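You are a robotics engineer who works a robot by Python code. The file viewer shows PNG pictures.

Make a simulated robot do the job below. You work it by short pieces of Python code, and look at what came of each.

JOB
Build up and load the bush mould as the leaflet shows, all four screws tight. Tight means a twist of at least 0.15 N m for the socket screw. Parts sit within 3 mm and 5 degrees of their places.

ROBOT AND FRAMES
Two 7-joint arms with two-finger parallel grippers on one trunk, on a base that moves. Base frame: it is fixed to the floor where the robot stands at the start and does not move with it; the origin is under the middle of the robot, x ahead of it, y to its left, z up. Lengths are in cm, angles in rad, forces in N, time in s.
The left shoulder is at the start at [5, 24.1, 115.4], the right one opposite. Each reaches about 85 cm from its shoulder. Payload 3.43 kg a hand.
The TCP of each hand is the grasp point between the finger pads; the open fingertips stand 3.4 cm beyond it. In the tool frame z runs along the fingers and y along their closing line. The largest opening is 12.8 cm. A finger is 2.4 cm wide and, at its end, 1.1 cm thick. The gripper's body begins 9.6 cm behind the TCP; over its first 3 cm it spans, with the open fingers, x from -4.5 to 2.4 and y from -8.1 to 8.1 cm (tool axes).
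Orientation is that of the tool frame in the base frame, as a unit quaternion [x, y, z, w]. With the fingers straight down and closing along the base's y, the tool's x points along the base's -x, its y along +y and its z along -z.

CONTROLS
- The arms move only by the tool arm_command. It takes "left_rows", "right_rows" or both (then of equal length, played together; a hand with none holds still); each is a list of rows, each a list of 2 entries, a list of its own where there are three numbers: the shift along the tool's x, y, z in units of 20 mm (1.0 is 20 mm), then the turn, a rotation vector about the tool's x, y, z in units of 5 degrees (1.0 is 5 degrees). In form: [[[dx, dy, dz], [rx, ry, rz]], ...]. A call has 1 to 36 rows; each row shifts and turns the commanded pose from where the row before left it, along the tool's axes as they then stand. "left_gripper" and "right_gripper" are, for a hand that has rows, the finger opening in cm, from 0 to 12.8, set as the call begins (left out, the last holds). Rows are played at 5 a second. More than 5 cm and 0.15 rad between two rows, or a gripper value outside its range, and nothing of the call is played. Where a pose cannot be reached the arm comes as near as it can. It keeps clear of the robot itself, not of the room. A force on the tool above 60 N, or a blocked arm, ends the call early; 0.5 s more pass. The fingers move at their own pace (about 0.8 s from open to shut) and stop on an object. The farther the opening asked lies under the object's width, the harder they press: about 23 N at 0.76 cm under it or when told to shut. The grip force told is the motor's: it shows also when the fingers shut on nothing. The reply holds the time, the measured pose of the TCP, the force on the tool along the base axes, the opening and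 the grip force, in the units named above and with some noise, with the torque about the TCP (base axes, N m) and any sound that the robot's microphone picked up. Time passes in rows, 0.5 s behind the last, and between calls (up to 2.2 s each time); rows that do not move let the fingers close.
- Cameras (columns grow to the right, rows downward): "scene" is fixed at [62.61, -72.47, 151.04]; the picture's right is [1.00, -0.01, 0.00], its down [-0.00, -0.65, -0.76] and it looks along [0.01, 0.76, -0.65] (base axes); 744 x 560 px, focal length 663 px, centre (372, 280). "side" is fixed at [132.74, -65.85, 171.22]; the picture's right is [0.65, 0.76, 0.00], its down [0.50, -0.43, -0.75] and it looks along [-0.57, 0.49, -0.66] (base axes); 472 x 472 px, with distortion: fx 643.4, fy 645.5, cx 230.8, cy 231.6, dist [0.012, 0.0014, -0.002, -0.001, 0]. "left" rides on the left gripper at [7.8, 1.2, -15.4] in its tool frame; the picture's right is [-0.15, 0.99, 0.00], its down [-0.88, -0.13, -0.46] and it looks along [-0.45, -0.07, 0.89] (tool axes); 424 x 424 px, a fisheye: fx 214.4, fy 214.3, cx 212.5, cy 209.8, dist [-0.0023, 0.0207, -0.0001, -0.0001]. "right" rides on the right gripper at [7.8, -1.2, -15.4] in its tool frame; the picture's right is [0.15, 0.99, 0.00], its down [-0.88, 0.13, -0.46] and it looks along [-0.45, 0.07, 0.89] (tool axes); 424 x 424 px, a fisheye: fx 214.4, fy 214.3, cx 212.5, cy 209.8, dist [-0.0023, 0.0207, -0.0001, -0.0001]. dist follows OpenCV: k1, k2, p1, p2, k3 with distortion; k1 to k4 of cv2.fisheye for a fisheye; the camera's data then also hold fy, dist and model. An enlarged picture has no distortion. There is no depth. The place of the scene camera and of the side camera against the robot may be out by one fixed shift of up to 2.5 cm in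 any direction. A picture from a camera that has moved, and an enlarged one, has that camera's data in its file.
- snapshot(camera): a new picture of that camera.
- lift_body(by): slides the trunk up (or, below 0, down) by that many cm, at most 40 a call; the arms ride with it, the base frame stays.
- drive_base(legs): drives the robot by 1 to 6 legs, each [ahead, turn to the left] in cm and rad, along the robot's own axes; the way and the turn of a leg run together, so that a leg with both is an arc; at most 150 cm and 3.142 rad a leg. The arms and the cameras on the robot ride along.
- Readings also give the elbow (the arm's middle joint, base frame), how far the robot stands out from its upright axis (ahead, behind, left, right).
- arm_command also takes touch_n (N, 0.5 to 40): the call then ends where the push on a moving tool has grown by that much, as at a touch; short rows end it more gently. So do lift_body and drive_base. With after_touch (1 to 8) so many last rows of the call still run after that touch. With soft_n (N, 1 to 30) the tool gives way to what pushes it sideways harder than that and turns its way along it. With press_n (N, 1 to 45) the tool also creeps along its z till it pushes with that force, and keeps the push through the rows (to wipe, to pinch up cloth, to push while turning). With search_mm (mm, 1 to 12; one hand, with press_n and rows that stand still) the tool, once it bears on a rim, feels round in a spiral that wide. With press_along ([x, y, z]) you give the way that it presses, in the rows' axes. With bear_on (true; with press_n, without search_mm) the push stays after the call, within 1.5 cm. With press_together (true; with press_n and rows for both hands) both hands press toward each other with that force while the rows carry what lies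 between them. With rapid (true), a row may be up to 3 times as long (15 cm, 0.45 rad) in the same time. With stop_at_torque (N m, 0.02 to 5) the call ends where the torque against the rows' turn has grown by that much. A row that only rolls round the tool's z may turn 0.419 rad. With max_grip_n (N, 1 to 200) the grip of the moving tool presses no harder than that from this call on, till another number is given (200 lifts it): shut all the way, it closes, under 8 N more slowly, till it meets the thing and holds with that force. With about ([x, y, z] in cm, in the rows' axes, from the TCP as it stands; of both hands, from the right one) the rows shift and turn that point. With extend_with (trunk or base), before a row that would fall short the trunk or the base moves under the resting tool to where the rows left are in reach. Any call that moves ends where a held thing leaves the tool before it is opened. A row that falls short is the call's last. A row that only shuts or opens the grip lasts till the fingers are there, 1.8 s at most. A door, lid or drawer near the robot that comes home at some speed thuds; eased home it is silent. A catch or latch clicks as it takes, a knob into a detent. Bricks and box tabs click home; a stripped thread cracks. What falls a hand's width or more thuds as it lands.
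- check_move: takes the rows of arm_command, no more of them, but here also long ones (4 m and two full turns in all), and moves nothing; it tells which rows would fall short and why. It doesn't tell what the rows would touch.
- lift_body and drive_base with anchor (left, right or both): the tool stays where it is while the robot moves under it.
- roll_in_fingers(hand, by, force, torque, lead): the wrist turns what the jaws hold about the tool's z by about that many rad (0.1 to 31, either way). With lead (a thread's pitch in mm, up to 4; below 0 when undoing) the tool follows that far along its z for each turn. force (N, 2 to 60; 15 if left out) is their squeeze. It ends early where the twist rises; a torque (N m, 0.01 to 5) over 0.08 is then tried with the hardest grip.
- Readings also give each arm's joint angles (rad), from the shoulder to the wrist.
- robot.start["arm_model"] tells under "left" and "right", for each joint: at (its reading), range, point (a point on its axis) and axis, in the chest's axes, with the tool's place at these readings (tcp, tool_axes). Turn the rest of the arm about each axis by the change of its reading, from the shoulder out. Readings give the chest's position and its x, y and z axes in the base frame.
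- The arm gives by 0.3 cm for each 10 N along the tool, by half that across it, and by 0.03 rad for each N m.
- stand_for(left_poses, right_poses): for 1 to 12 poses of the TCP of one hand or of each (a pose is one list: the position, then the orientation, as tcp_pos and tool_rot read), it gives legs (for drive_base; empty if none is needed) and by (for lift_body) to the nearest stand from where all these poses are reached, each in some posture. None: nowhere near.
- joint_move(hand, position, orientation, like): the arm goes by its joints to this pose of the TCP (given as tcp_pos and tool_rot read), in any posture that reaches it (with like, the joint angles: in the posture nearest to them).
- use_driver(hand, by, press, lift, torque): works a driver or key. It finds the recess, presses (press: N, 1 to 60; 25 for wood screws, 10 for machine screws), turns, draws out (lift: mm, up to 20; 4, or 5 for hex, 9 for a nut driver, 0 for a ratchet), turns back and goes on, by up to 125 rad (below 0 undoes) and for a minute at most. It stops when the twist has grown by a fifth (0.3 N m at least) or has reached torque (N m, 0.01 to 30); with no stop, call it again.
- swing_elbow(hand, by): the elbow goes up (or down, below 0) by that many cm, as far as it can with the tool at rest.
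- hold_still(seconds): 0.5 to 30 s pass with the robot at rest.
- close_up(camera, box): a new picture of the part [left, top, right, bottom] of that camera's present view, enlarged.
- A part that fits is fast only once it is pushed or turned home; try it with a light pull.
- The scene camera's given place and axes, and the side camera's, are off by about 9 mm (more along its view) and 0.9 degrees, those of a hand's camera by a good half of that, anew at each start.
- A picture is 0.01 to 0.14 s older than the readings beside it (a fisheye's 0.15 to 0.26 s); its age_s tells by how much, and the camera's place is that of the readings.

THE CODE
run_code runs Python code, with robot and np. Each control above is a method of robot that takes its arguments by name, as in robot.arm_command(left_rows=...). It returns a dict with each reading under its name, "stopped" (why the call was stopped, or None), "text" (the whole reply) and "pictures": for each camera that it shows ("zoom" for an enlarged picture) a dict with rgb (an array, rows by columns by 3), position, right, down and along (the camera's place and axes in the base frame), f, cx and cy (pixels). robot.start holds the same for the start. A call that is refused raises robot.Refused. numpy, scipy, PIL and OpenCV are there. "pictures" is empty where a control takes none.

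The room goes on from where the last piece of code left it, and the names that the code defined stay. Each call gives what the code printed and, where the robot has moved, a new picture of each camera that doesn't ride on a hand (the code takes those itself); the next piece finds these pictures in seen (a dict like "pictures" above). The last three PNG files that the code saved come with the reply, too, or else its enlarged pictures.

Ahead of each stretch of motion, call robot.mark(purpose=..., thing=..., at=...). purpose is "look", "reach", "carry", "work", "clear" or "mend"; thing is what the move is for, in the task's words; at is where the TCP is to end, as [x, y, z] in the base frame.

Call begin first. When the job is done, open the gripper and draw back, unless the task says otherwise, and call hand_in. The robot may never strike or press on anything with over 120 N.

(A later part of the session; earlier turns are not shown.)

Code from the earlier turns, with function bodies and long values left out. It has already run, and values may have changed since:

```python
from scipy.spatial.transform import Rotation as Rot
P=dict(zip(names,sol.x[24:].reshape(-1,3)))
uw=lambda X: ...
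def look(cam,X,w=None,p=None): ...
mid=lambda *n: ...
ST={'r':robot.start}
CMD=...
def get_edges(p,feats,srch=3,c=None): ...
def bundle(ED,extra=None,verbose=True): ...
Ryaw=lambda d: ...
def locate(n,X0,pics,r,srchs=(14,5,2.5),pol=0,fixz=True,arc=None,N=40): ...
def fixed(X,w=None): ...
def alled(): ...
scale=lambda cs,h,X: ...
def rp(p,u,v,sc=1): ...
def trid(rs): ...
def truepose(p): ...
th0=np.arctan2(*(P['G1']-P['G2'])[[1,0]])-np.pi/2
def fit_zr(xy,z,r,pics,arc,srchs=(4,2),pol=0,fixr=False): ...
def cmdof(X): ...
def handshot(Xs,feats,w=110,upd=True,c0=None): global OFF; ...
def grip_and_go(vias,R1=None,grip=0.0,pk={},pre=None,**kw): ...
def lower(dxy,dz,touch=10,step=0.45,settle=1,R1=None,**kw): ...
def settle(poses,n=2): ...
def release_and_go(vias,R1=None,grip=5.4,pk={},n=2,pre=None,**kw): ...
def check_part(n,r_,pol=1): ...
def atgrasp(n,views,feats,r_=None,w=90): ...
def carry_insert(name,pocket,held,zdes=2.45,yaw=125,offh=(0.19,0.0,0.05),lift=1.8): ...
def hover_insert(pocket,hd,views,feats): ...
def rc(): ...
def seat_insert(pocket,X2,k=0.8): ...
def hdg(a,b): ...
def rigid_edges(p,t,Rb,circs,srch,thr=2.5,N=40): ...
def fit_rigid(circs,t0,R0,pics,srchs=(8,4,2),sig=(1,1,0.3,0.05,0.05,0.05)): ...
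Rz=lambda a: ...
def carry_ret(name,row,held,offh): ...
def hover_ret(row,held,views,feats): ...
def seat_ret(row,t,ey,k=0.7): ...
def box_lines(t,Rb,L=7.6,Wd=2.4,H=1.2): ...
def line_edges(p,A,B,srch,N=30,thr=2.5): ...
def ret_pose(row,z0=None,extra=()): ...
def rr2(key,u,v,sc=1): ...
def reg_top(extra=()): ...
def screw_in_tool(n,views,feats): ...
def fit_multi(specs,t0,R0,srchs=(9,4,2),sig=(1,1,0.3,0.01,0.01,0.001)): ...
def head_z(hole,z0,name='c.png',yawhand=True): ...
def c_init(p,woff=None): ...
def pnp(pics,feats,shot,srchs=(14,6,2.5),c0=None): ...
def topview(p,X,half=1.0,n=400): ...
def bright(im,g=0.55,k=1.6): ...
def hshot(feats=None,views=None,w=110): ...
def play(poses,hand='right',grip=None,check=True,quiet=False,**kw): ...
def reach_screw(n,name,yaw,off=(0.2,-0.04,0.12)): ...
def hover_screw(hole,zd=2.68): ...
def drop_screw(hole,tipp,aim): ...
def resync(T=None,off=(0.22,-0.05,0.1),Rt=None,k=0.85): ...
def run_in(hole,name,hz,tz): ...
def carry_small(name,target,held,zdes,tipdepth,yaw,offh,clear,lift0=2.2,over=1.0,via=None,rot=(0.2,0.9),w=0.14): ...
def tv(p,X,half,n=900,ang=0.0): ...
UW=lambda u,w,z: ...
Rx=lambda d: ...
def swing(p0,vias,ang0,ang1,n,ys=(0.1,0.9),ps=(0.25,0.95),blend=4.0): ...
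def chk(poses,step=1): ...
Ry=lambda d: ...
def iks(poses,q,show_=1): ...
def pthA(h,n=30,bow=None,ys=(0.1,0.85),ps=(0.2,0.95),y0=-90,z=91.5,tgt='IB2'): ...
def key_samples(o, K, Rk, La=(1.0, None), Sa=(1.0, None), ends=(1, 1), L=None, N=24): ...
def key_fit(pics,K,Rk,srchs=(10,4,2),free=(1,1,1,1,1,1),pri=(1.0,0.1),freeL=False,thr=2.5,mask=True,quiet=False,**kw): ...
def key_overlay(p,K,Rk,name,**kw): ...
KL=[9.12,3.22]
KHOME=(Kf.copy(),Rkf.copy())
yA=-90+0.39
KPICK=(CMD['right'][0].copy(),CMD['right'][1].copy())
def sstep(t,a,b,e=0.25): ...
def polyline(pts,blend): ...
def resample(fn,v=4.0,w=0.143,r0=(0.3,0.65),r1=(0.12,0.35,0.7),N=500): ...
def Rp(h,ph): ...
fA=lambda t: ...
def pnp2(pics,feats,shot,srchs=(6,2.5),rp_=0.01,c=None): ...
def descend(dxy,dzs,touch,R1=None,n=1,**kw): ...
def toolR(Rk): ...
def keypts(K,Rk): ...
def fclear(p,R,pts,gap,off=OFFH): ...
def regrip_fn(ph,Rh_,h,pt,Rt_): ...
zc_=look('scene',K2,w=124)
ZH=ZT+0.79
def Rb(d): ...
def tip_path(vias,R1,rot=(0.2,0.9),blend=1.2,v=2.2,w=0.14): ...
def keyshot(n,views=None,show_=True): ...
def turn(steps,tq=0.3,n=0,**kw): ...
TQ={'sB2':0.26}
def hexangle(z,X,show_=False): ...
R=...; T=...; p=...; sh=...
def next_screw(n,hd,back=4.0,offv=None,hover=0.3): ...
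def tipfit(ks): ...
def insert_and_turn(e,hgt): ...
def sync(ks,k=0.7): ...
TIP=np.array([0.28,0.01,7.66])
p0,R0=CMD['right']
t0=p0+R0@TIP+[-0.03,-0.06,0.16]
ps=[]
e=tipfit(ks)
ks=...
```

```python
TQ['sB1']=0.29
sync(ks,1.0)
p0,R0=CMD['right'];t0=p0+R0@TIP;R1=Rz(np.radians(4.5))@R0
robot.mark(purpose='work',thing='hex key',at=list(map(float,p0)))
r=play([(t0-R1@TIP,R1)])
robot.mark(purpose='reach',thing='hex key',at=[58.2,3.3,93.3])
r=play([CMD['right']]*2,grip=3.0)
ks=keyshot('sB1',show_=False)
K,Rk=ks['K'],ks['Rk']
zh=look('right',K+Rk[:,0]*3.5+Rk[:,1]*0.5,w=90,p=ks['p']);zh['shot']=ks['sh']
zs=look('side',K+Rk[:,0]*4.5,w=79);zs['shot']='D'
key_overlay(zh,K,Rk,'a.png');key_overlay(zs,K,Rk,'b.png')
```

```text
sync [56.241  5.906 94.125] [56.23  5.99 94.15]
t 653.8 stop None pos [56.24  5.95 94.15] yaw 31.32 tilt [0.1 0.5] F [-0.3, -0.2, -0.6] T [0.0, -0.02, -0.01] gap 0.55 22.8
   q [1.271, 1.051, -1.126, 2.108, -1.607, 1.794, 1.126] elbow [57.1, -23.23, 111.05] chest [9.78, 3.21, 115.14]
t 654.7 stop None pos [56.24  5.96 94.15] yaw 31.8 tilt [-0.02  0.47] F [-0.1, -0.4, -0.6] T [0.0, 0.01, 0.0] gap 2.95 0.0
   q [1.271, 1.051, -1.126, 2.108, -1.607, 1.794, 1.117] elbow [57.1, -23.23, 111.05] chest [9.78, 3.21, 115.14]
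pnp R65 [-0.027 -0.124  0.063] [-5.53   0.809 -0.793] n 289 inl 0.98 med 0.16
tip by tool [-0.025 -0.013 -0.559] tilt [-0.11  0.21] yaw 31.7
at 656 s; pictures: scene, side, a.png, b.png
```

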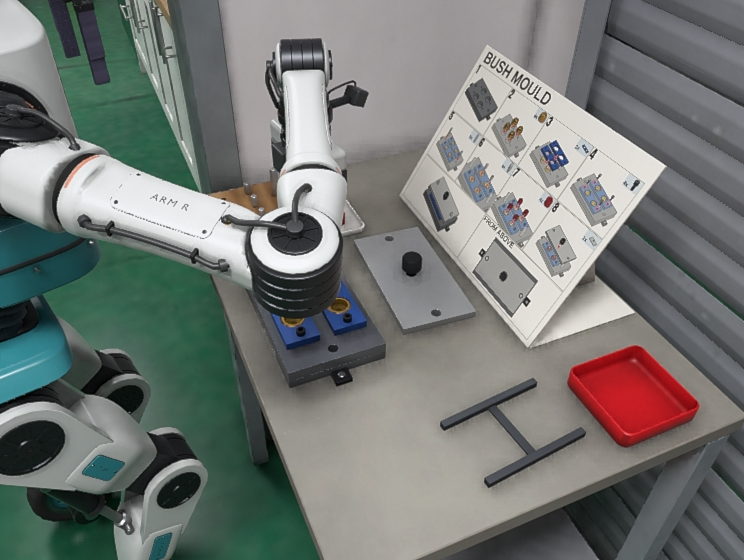

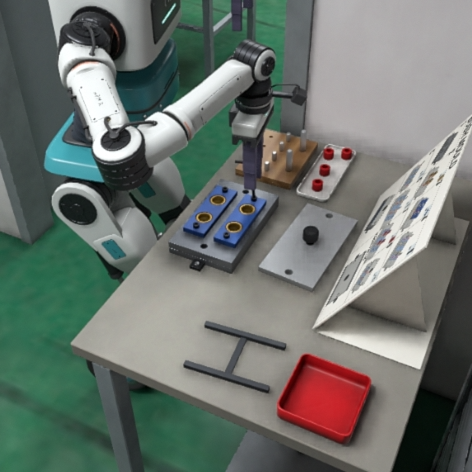

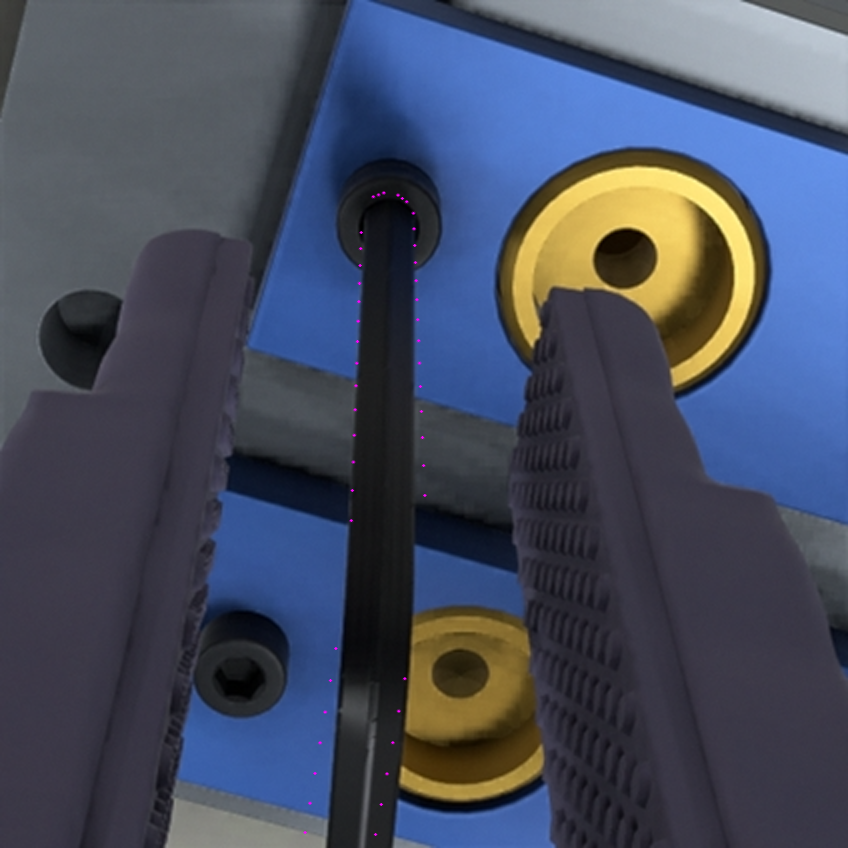

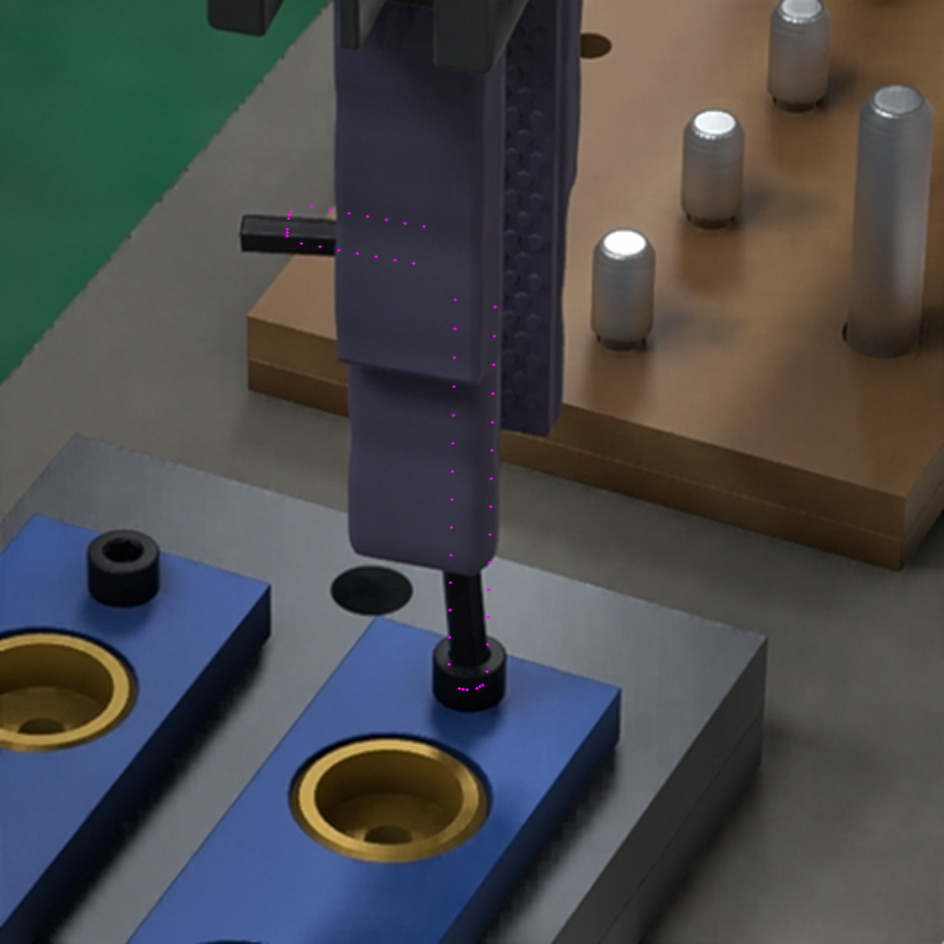

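```python
Rg=Rot.from_rotvec(np.radians(4)*np.array([0,0,1.])).as_matrix()@Rot.from_rotvec(np.radians(5)*ks['R'][:,1]).as_matrix()@Rk
piv=np.r_[P['sB1'][:2],ZH-0.28];Kg=piv-Rg[:,0]*(KL[0]-0.25);print(Kg,Rg[:,0])
zh['kw']=dict(La=(1.0,7.8),Sa=(1.0,2.0),ends=(0,0));zs['kw']=dict(La=(6.8,8.2),Sa=(1.9,None),ends=(0,1))
zh2=look('right',Kg+Rg[:,1]*1.5,w=90,p=ks['p']);zh2['shot']=ks['sh'];zh2['kw']=dict(La=(1.0,4.0),Sa=(1.0,None),ends=(0,1))
K4,Rk4=key_fit([zh,zh2,zs],Kg,Rg,srchs=(12,5,2),pri=(0.1,0.03),thr=1.2,mask=False)
print('tip',K4+Rk4[:,0]*KL[0]-np.r_[P['sB1'][:2],ZH],'lean',np.degrees(Rk4[:2,0]),'short heading',np.degrees(np.arctan2(Rk4[1,1],Rk4[0,1])-th0)%360,'out of plane',np.degrees(Rk4[2,2]))
key_overlay(zh2,K4,Rk4,'a.png');key_overlay(zs,K4,Rk4,'b.png');key_overlay(zh,K4,Rk4,'c.png')
```

```text
[56.121  5.538 95.589] [ 0.069  0.054 -0.996]
keyfit d [-0.041 -0.006  0.133] rot [-0.12 -0.43  0.76] dL [0. 0.] [(69, 0.78, 0.4), (66, 0.62, 0.55), (77, 1.0, 0.18)]
tip [ 0.038 -0.002 -0.392] lean [4.316 3.061] short heading 193.63470023965513 out of plane -0.10743036202197186
at 656 s; pictures: a.png, b.png, c.png
```

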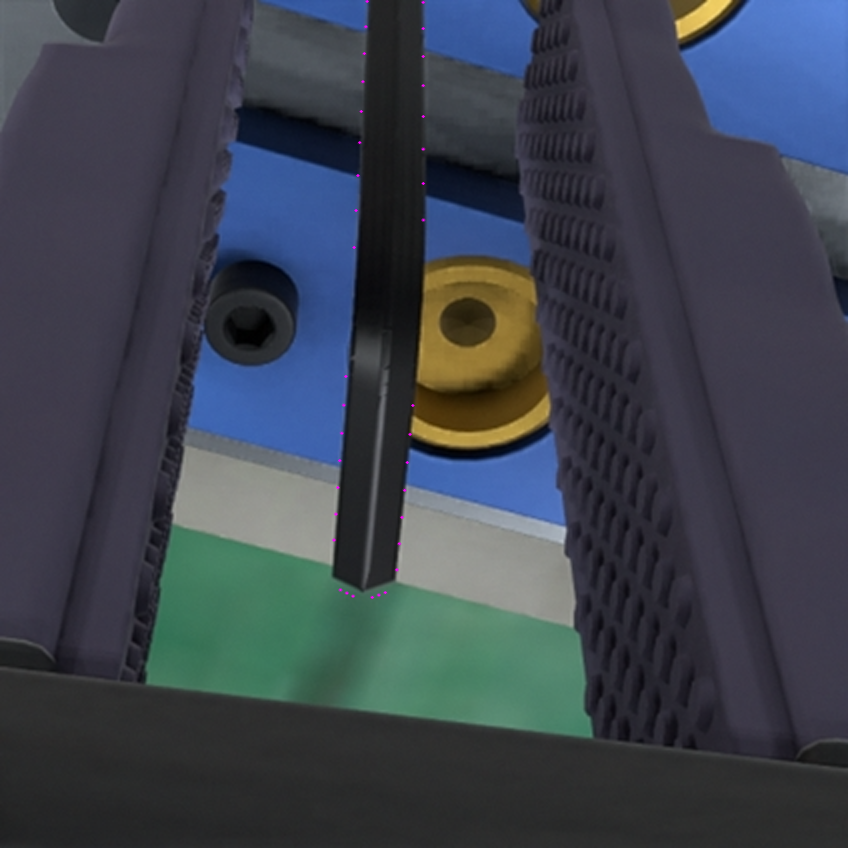

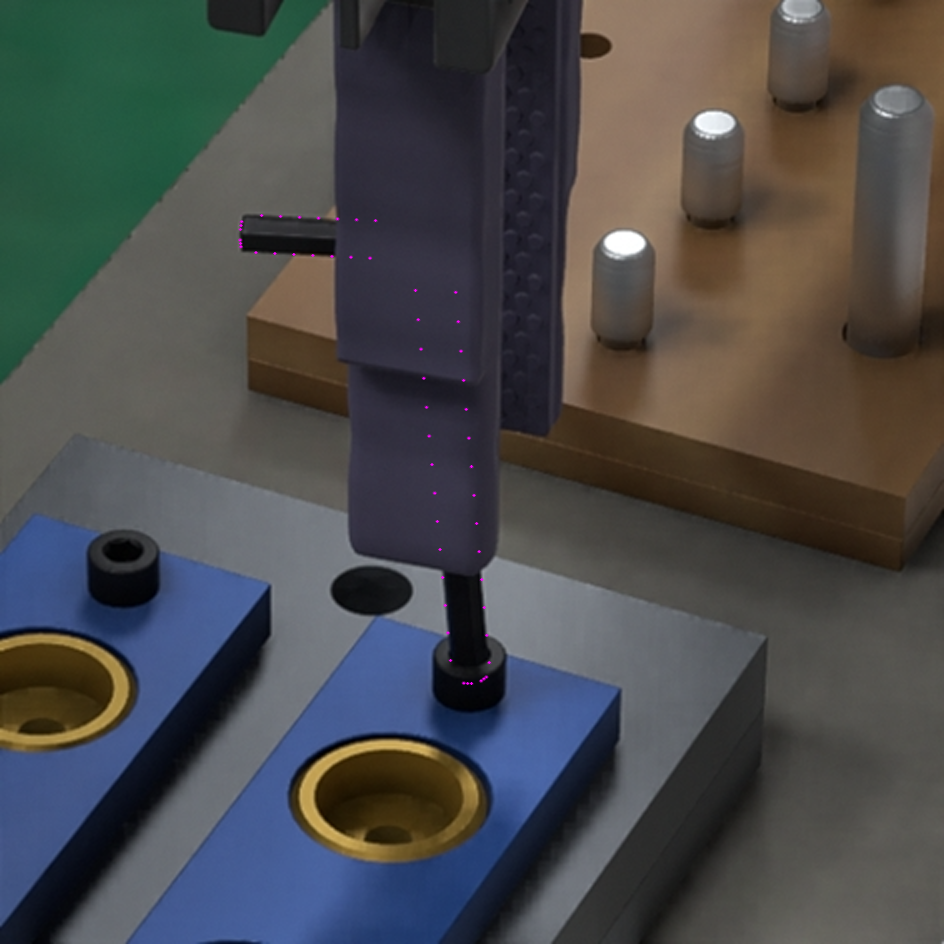

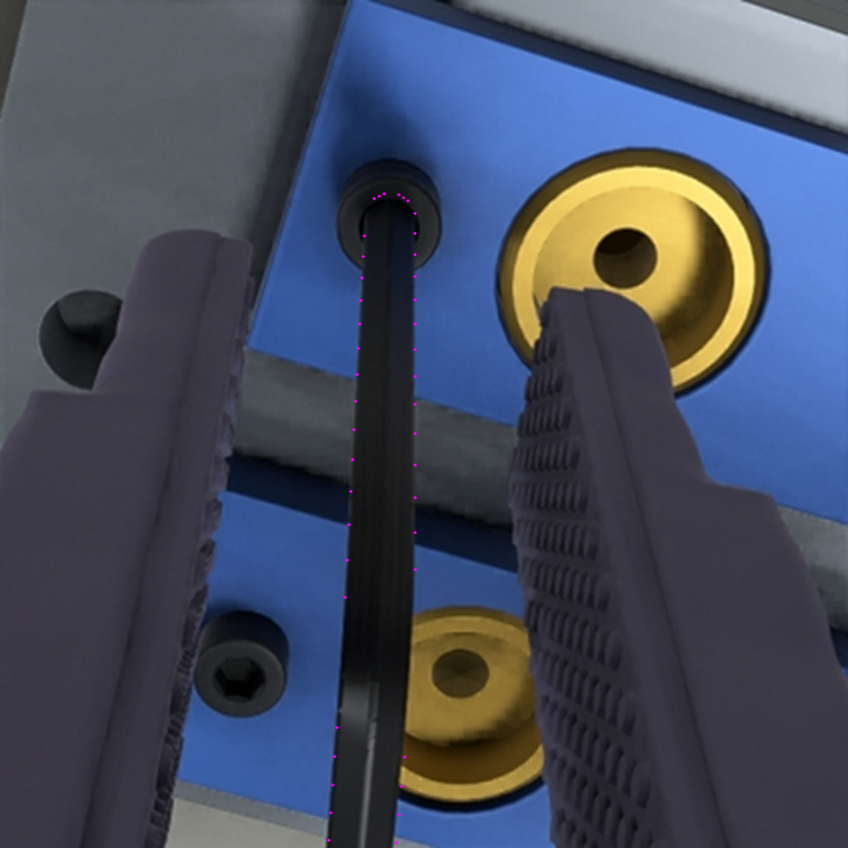

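```python
H2=103.6;Rh2=Rp(H2,90);OFFH2=np.array([0.24,-0.12,0.05])
KT2=np.array([2.35,0,3.02])
Kup=np.r_[P['sB1'][:2],ZH-0.48+KL[0]]
ph2=Kup-Rh2@KT2-OFFH2;print(ph2)
sync(ks,0.8)
fn=regrip_fn(ph2,Rh2,H2,*CMD['right']);ps=resample(lambda t:fn(1-t),v=2.0)
kp=keypts(K4,Rk4);print(len(ps),np.round([fclear(p_,R_,kp,3.0,OFFH2) for p_,R_ in ps],1))
iks(ps,np.array(ST['r']['right_joint angles']),3);print(chk(ps))
```

```text
[58.285  3.713 93.273]
sync [56.235  5.881 94.084] [56.24  5.96 94.15]
27 [1.1 1.1 1.1 1.1 1.1 1.1 1.1 1.3 1.4 1.6 1.8 1.8 1.7 1.6 1.5 1.3 1.1 0.8 0.7 0.6 0.6 0.7 0.9 0.9 0.6 0.4 0.4]
0 [ 1.27  1.05 -1.13  2.1  -1.6   1.8   1.12] e 0.0 elb [ 57. -23. 111.] wr [ 56.   6. 118.]
3 [ 1.37  1.02 -1.07  2.08 -1.5   1.9   1.08] e 0.0 elb [ 58. -23. 113.] wr [ 56.   6. 123.]
6 [ 1.38  1.02 -1.06  2.07 -1.49  1.92  0.66] e 0.0 elb [ 58. -22. 113.] wr [ 56.   6. 124.]
9 [ 1.39  1.02 -1.04  2.06 -1.48  1.94  0.24] e 0.0 elb [ 58. -22. 113.] wr [ 56.   6. 125.]
12 [ 1.33  1.13 -0.97  2.08 -1.44  1.84 -0.25] e 0.0 elb [ 56. -26. 113.] wr [ 58.   2. 124.]
15 [ 1.19  1.28 -0.91  1.99 -1.28  1.64 -0.8 ] e 0.0 elb [ 54. -30. 113.] wr [ 63.  -3. 122.]
18 [ 0.97  1.46 -0.95  1.83 -0.89  1.35 -1.28] e 0.0 elb [ 51. -34. 114.] wr [ 69. -10. 115.]
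21 [ 0.76  1.45 -1.03  1.59 -0.43  1.34 -1.77] e 0.0 elb [ 50. -34. 112.] wr [ 72. -15. 104.]
24 [ 0.6   1.27 -1.06  1.36 -0.14  1.5  -2.04] e 0.0 elb [ 51. -32. 107.] wr [ 73. -16.  93.]
26 [ 0.6   1.27 -1.06  1.39 -0.14  1.48 -2.04] e 0.0 elb [ 51. -32. 107.] wr [ 72. -15.  93.]
every row is in reach
at 656 s; pictures: scene, side
```

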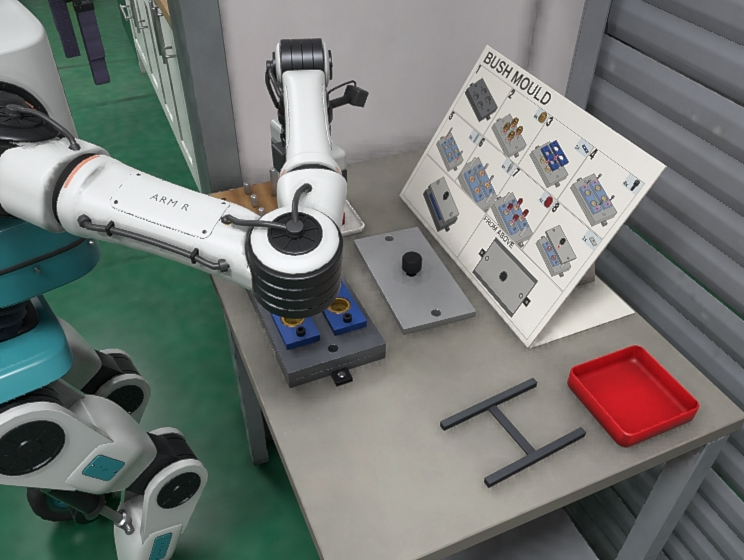

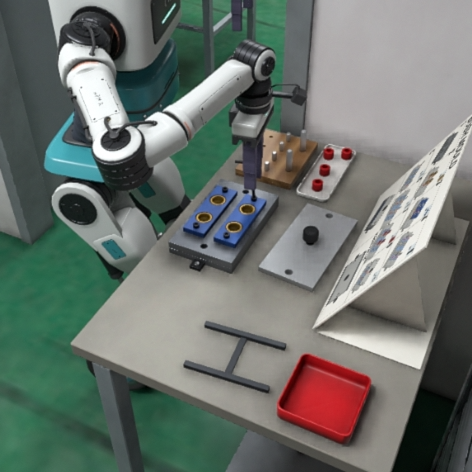

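```python
def regrip_fn(ph,Rh_,h,pt,Rt_,back=2.9,up=7.1):
    F0=ph+3.4*Rh_[:,2];F4=pt+3.4*Rt_[:,2];zt=Rt_[:,2];hd=Rh_[:,2]
    F3=F4-zt*up;F1=F0-back*hd+[0,0,0.1];F2=np.r_[(F1+0.15*(F3-F1))[:2],F3[2]+0.4]
    pl=polyline([F0,F1,F2,F3,F4],[1.2,2.0,1.4])
    yw=np.degrees(np.arctan2(Rt_[1,0],Rt_[0,0])-th0);yw=h+(yw-h+180)%360-180;tv_=Rot.from_matrix(Rt_@Ryaw(yw).T).as_rotvec();t0=Rot.from_matrix(Rh_@Rp(h,90).T).as_rotvec()
    def fn(t):
        a=sstep(t,0.08,0.52,0.2);b=sstep(t,0.38,0.68,0.15)
        R=Rot.from_rotvec(tv_*b+t0*(1-a)).as_matrix()@Rp(h+(yw-h)*b,90*(1-a));return pl(t)-3.4*R[:,2],R
    return fn
fn=regrip_fn(ph2,Rh2,H2,*CMD['right']);ps=resample(lambda t:fn(1-t),v=2.0)
cl=np.round([fclear(p_,R_,kp,3.8,OFFH2) for p_,R_ in ps],1);print(len(ps),cl)
assert cl.min()>=0.75
robot.mark(purpose='reach',thing='hex key',at=list(map(float,ph2)))
r=play(settle(ps),grip=3.8);print(rc())
p,sh,T,R=hshot(['IA1','IA2','IB1','IB2','G1','lH1','r3','r4'],[mid('IA1','G1'),P['IB1'],P['lH1'],P['r4']],w=100)
print('T',T,T-ph2,np.degrees(Rot.from_matrix(R@Rh2.T).as_rotvec()),'key in tool',R.T@(K4+Rk4[:,0]*2.35-T))
zh=look('right',K4+Rk4[:,0]*3.0+Rk4[:,1]*0.3,w=110,p=p);zh['shot']=sh
zs=look('side',K4+Rk4[:,0]*4,w=79);zs['shot']='D';zc_=look('scene',K4+Rk4[:,0]*4,w=124);zc_['shot']='S'
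key_overlay(zh,K4,Rk4,'a.png');key_overlay(zs,K4,Rk4,'b.png');key_overlay(zc_,K4,Rk4,'c.png')
```

```text
27 [1.5 1.5 1.5 1.6 1.6 1.5 1.6 1.7 1.8 2.  2.  2.1 2.  1.9 1.9 1.8 1.6 1.5 1.4 1.4 1.5 1.6 1.7 1.4 0.7 0.6 0.6]
Traceback (most recent call last):
  File "code120", line 13, in <module>
    assert cl.min()>=0.75
           ^^^^^^^^^^^^^^
AssertionError
at 656 s; pictures: none, as the robot has not moved
```

```python
robot.mark(purpose='reach',thing='hex key',at=list(map(float,ph2)))
r=play(settle(ps),grip=3.6);print(rc())
p,sh,T,R=hshot(['IA1','IA2','IB1','IB2','G1','lH1','r3','r4'],[mid('IA1','G1'),P['IB1'],P['lH1'],P['r4']],w=100)
print('T',T,T-ph2,np.degrees(Rot.from_matrix(R@Rh2.T).as_rotvec()),'key in tool',R.T@(K4+Rk4[:,0]*2.35-T))
zh=look('right',K4+Rk4[:,0]*3.0+Rk4[:,1]*0.3,w=130,p=p);zh['shot']=sh
zs=look('side',K4+Rk4[:,0]*4,w=79);zs['shot']='D';zc_=look('scene',K4+Rk4[:,0]*4,w=124);zc_['shot']='S'
key_overlay(zh,K4,Rk4,'a.png');key_overlay(zs,K4,Rk4,'b.png');key_overlay(zc_,K4,Rk4,'c.png')
```

```text
t 661.8 stop None pos [58.26  3.77 93.34] yaw -102.87 tilt [-33.82  46.25] F [0.1, -0.2, -0.3] T [0.02, -0.01, -0.03] gap 3.54 0.1
   q [0.757, 1.3, -1.269, 1.405, -0.066, 1.464, -2.093] elbow [52.27, -31.63, 107.98] chest [9.78, 3.2, 115.1]
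[-0.025  0.057  0.067]
pnp R66 [ 0.008 -0.063  0.128] [ 0.366  5.675 -3.6  ] n 151 inl 0.93 med 0.1
T [58.545  3.667 93.378] [ 0.26  -0.046  0.105] [ 0.522 -0.13  -0.454] key in tool [-0.008 -0.68   2.956]
at 662 s; pictures: scene, side, a.png, b.png, c.png
```

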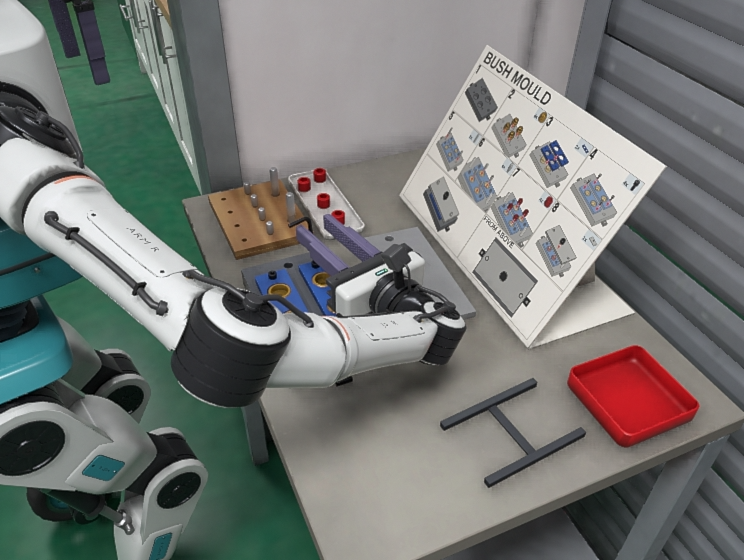

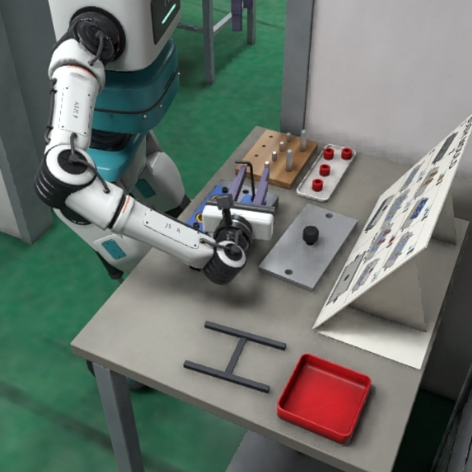

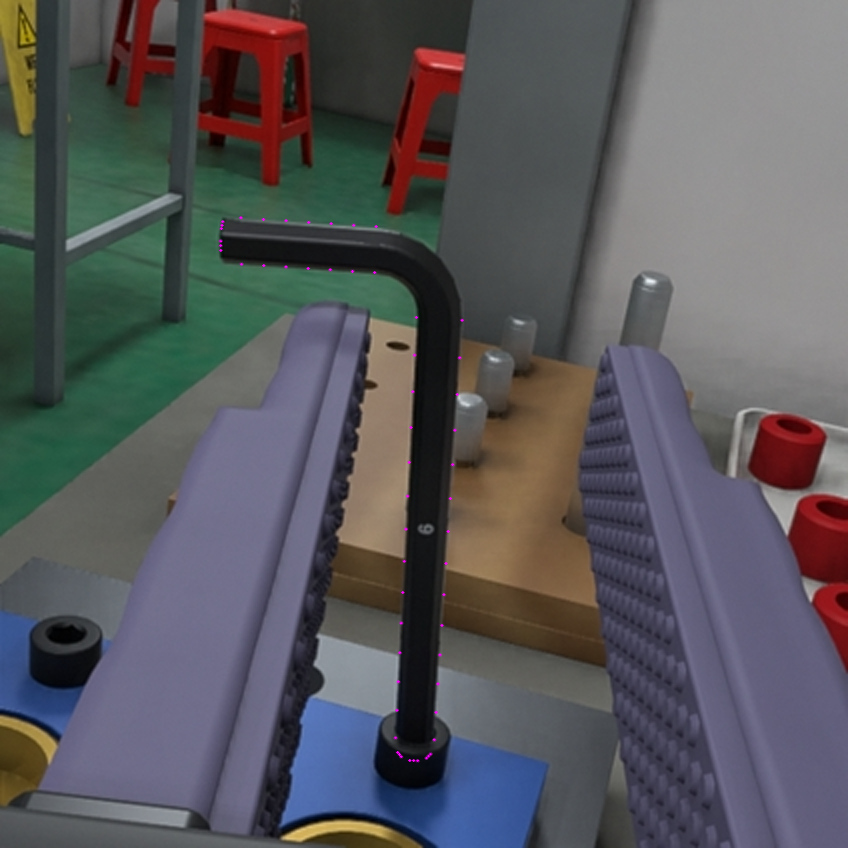

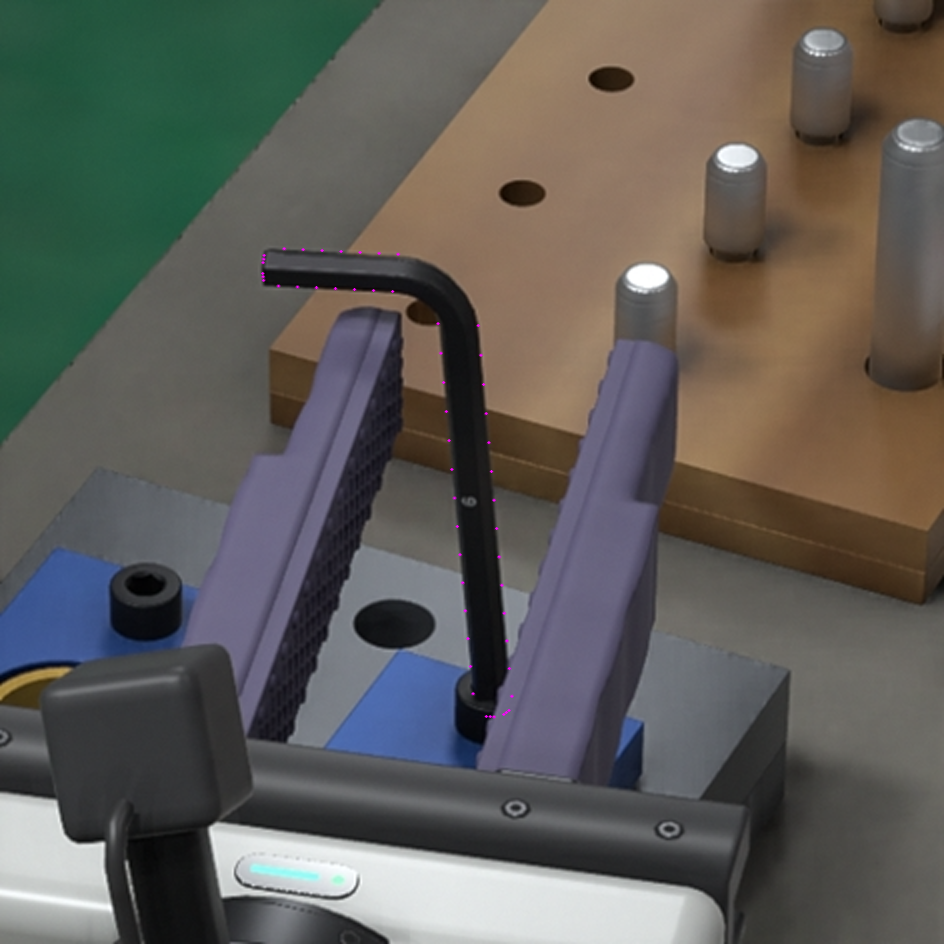

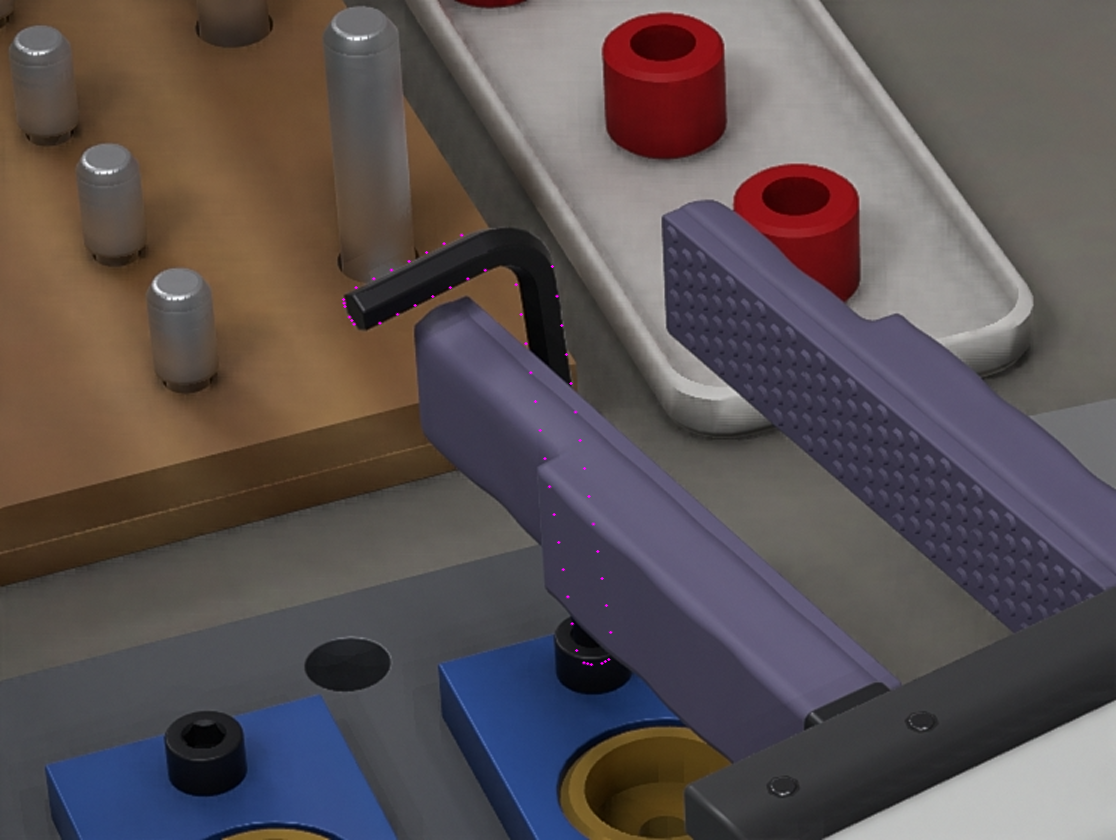

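```python
r=play([CMD['right']],grip=0.0,max_grip_n=7)
p,sh,T,R=hshot(['IA1','IA2','IB1','IB2','G1','lH1','r3','r4'],[mid('IA1','G1'),P['IB1'],P['lH1'],P['r4']],w=100)
Rkn=R@np.diag([-1,-1,1.]);Kn=T+R@np.array([2.3,0,2.96])
zh=look('right',Kn+Rkn[:,1]*0.8,w=71,p=p);zh['shot']=sh;zh['kw']=dict(La=(0.8,1.2),Sa=(1.0,None),ends=(0,1))
zs=look('side',Kn+Rkn[:,0]*4,w=79);zs['shot']='D';zc_=look('scene',Kn+Rkn[:,0]*4,w=124);zc_['shot']='S'
zs['kw']=dict(La=(0.8,1.3),Sa=(1.0,None),ends=(0,1));zc_['kw']=zs['kw']
K5,Rk5=key_fit([zh,zs,zc_],Kn,Rkn,srchs=(12,5,2),pri=(0.3,0.03),thr=1.5,free=(1,1,1,0,0,1))
print('in tool',R.T@(K5-T),R.T@Rk5,'socket in tool',R.T@(np.r_[P['sB1'][:2],ZH-0.45]-T))
key_overlay(zh,K5,Rk5,'a.png');key_overlay(zs,K5,Rk5,'b.png');key_overlay(zc_,K5,Rk5,'c.png')
```

```text
t 664.2 stop None pos [58.22  3.74 93.34] yaw -83.16 tilt [-33.91  46.18] F [-1.4, -1.4, 0.7] T [-0.06, 0.13, 0.07] gap 0.65 15.9
   q [0.757, 1.3, -1.269, 1.405, -0.066, 1.466, -2.089] elbow [52.27, -31.63, 107.98] chest [9.77, 3.2, 115.11]
pnp R67 [ 0.092 -0.102 -0.02 ] [ 0.262  4.163 -2.895] n 142 inl 0.94 med 0.11
keyfit d [0.005 0.049 0.057] rot [-0.   0.  -0.5] dL [0. 0.] [(56, 0.93, 0.48), (78, 0.99, 0.35), (62, 0.92, 0.14)]
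in tool [2.357 0.033 2.997] [[-1.    -0.    -0.   ]
 [ 0.    -1.     0.009]
 [-0.     0.009  1.   ]] socket in tool [-6.81  -0.078  2.975]
at 664 s; pictures: scene, side, a.png, b.png, c.png
```

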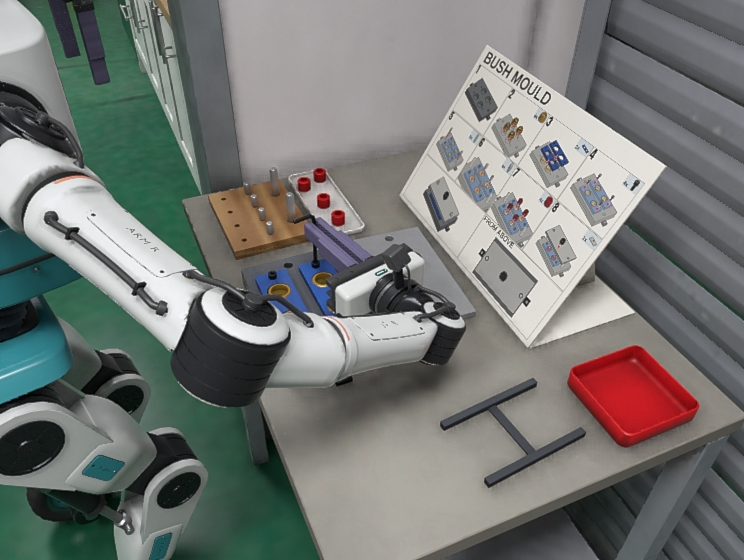

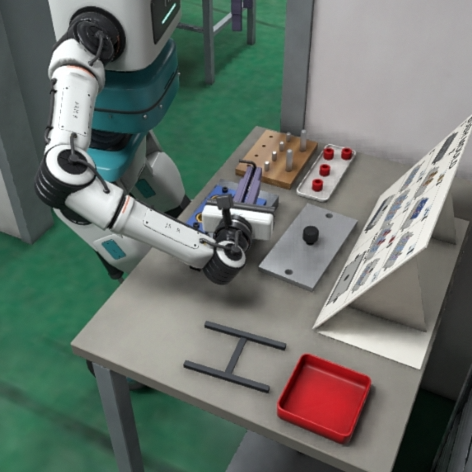

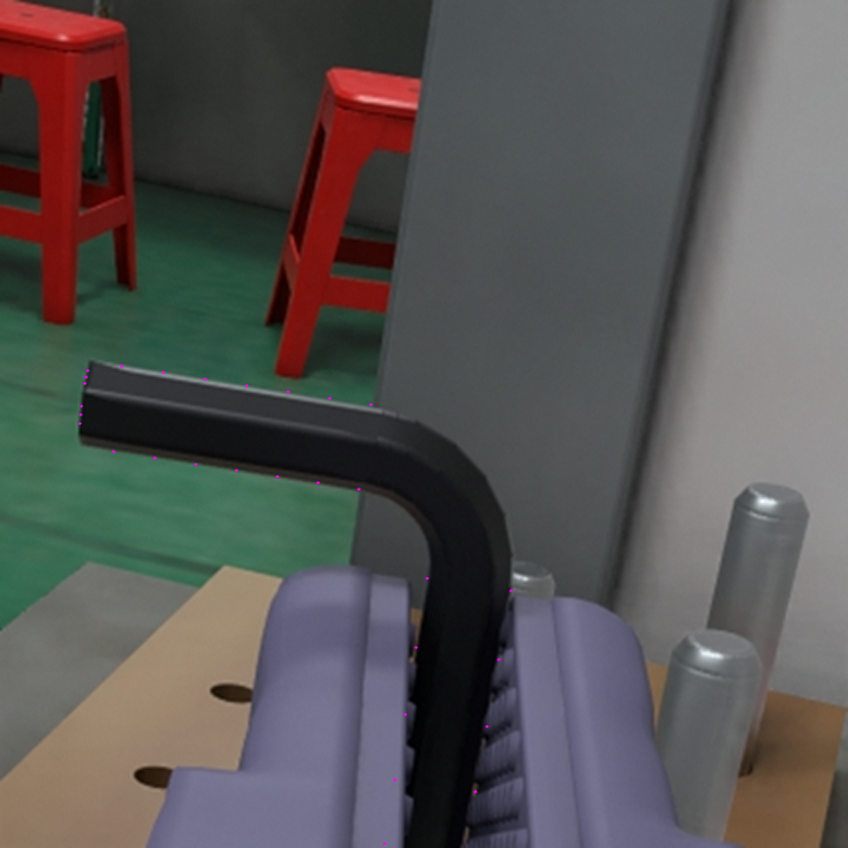

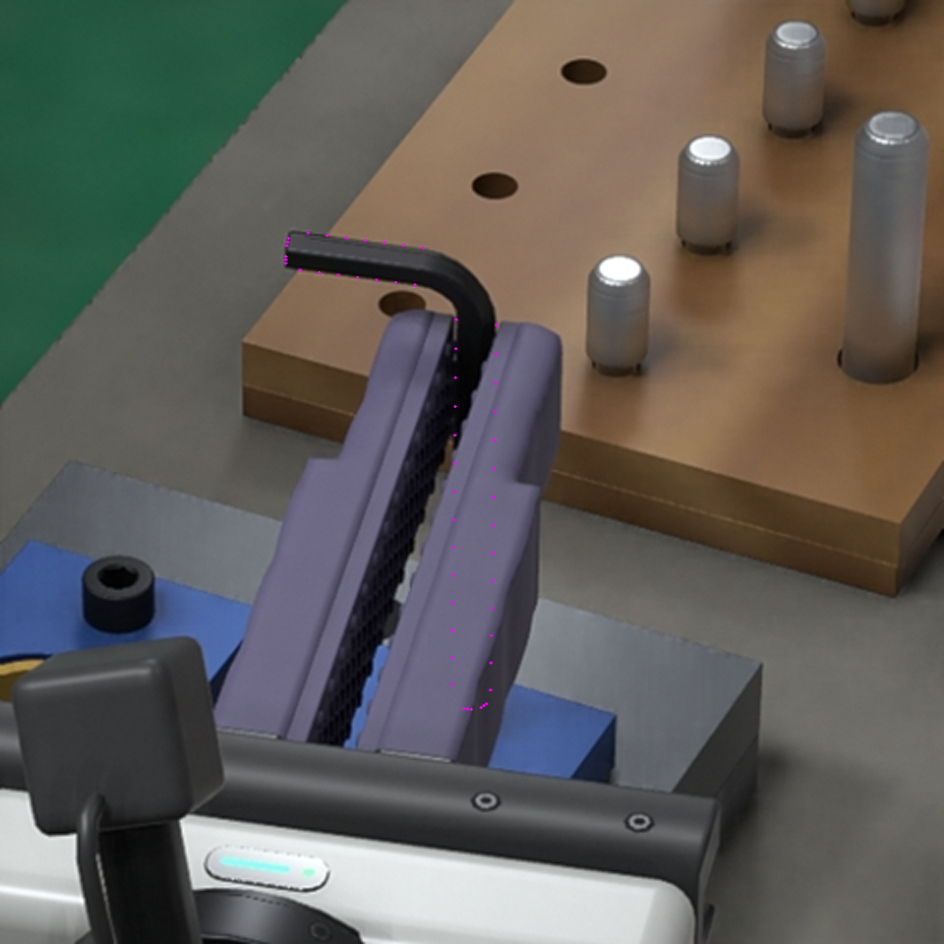

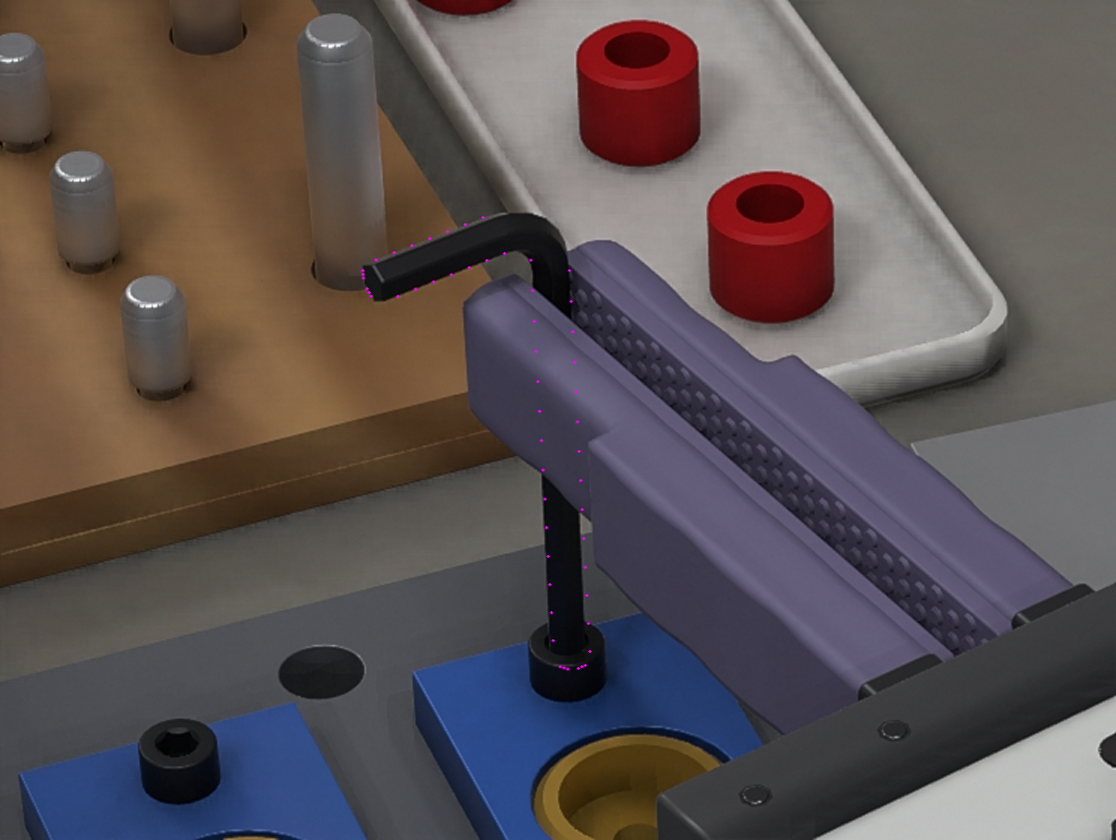

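```python
KT=np.array([2.357,0.02,3.0]);TIPT=KT-[KL[0],0,0]
p1,R1=CMD['right'];p1s=p1+R1[:,1]*(-0.08)
pe=KPICK[0]+Ryaw(yA)@np.array([-0.03,0,0])+[0,0,0.2+0.7];zc=p1[2]+3.0
pl=polyline([pe,np.r_[pe[:2],zc],np.r_[p1s[:2],zc],p1s],[5,1.8])
fB=lambda t:(pl(1-t),Rp(yA+(H2-yA)*sstep(1-t,0.08,0.74,0.15),90*sstep(1-t,0.52,0.965,0.2)))
ps=resample(fB,w=0.146,r0=(0.12,0.4,0.8),r1=(0.15,0.5));print(len(ps))
print([np.r_[uw(p+R_@TIPT),(p+R_@TIPT)[2]].round(1).tolist() for p,R_ in ps[:5]+ps[5::2]])
print(np.round([p[2] for p,_ in ps],1))
iks(ps,np.array(ST['r']['right_joint angles']),4)
print(chk(ps[:36]))
```

```text
36
[[54.4, -16.3, 87.0], [54.5, -16.3, 88.5], [55.5, -15.9, 89.2], [56.4, -15.9, 89.0], [57.3, -16.0, 88.9], [58.3, -16.1, 88.9], [60.1, -16.1, 89.5], [61.1, -16.1, 90.5], [60.8, -15.9, 91.4], [60.2, -15.1, 92.4], [59.4, -13.4, 93.1], [58.9, -10.8, 93.3], [58.9, -7.8, 93.3], [59.4, -4.6, 93.3], [60.5, -1.2, 93.3], [62.0, 2.0, 93.0], [64.0, 4.8, 92.3], [66.1, 6.9, 91.0], [68.1, 8.0, 89.3], [69.8, 8.3, 85.6], [69.8, 8.3, 83.1]]
[93.7 95.3 96.3 96.3 96.3 96.3 96.3 96.3 96.3 96.3 96.3 96.3 96.3 96.3 96.3 96.3 96.3 96.3 96.3 96.3 96.3 96.3 96.3 96.3 96.2 96.  95.7 95.3 94.7 94.  93.2
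 92.3 91.2 88.6 86.7 86.1]
0 [ 0.76  1.3  -1.27  1.4  -0.07  1.47 -2.09] e 0.0 elb [ 52. -32. 109.] wr [ 72. -15.  94.]
4 [ 1.02  1.35 -1.23  1.62 -0.5   1.24 -1.64] e 0.0 elb [ 52. -32. 112.] wr [ 72. -10. 106.]
8 [ 1.35  1.17 -1.29  1.78 -1.16  1.3  -0.96] e 0.0 elb [ 56. -27. 113.] wr [ 67.   1. 116.]
12 [ 1.53  0.93 -1.4   1.82 -1.51  1.5  -0.21] e 0.0 elb [ 59. -20. 115.] wr [ 62.  10. 119.]
16 [ 1.6   0.68 -1.48  1.59 -1.54  1.68  0.34] e 0.0 elb [ 59. -12. 117.] wr [ 61.  18. 120.]
20 [ 1.61  0.57 -1.49  1.44 -1.55  1.67  0.87] e 0.0 elb [ 59.  -8. 117.] wr [ 62.  21. 120.]
24 [ 1.61  0.45 -1.5   1.28 -1.56  1.67  1.39] e 0.0 elb [ 58.  -5. 117.] wr [ 63.  25. 120.]
28 [ 1.59  0.35 -1.52  1.12 -1.58  1.64  1.9 ] e 0.0 elb [ 57.  -2. 116.] wr [ 64.  28. 118.]
32 [ 1.54  0.31 -1.54  1.06 -1.61  1.58  2.45] e 0.0 elb [ 57.  -1. 115.] wr [ 64.  29. 115.]
35 [ 1.46  0.3  -1.56  1.04 -1.65  1.49  2.56] e 0.0 elb [ 57.  -0. 112.] wr [ 64.  29. 110.]
every row is in reach
at 664 s; pictures: scene, side
```

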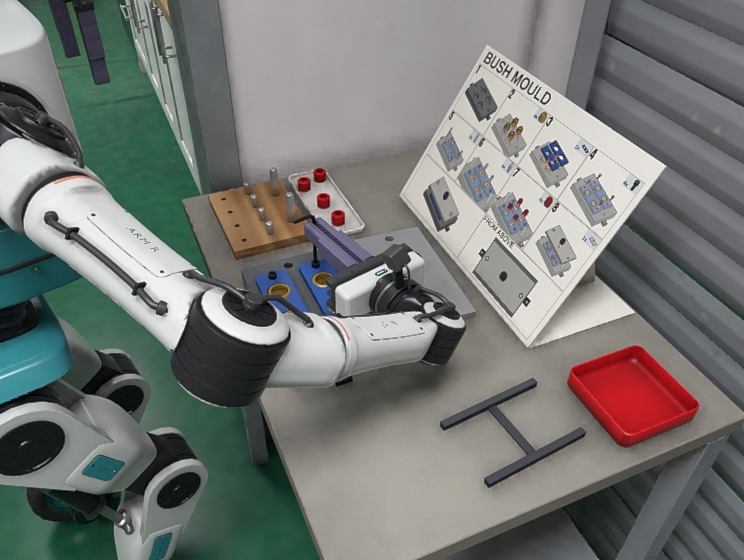

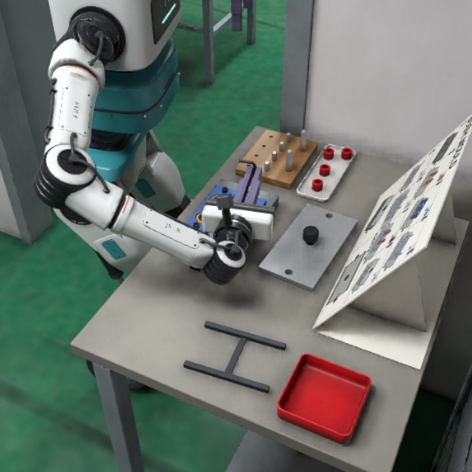

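```python
robot.mark(purpose='carry',thing='hex key',at=list(map(float,pe-[0,0,0.8])))
r=play(ps,max_grip_n=14);print(rc())
p,sh,T,R=hshot(['r3','r4','lH1'],[mid('r3','r4'),P['lH1']],w=110)
print(T,T-CMD['right'][0],np.degrees(Rot.from_matrix(R@CMD['right'][1].T).as_rotvec()))
Rkn=R@np.diag([-1,-1,1.]);Kn=T+R@KT
f_=fixed(UW(70.5,2,83),w=80)
key_overlay(f_[0],Kn,Rkn,'a.png');key_overlay(f_[1],Kn,Rkn,'b.png');print(Kn-KHOME[0])
```

```text
t 671.9 stop None pos [63.94 28.79 86.08] yaw -66.84 tilt [0.19 0.29] F [-0.3, 0.2, -0.6] T [0.02, 0.0, -0.02] gap 0.65 16.5
   q [1.496, 0.302, -1.613, 1.044, -1.602, 1.473, 2.56] elbow [56.7, -0.41, 112.67] chest [9.72, 3.32, 114.93]
[ 0.134  0.183 -0.   ]
pnp R68 [-0.05  -0.031 -0.033] [-0.118 -0.086  0.18 ] n 72 inl 1.0 med 0.18
[64.282 28.651 86.271] [0.476 0.044 0.191] [ 0.252 -0.108 -0.178]
[0.158 0.087 0.922]
at 672 s; pictures: scene, side, a.png, b.png
```

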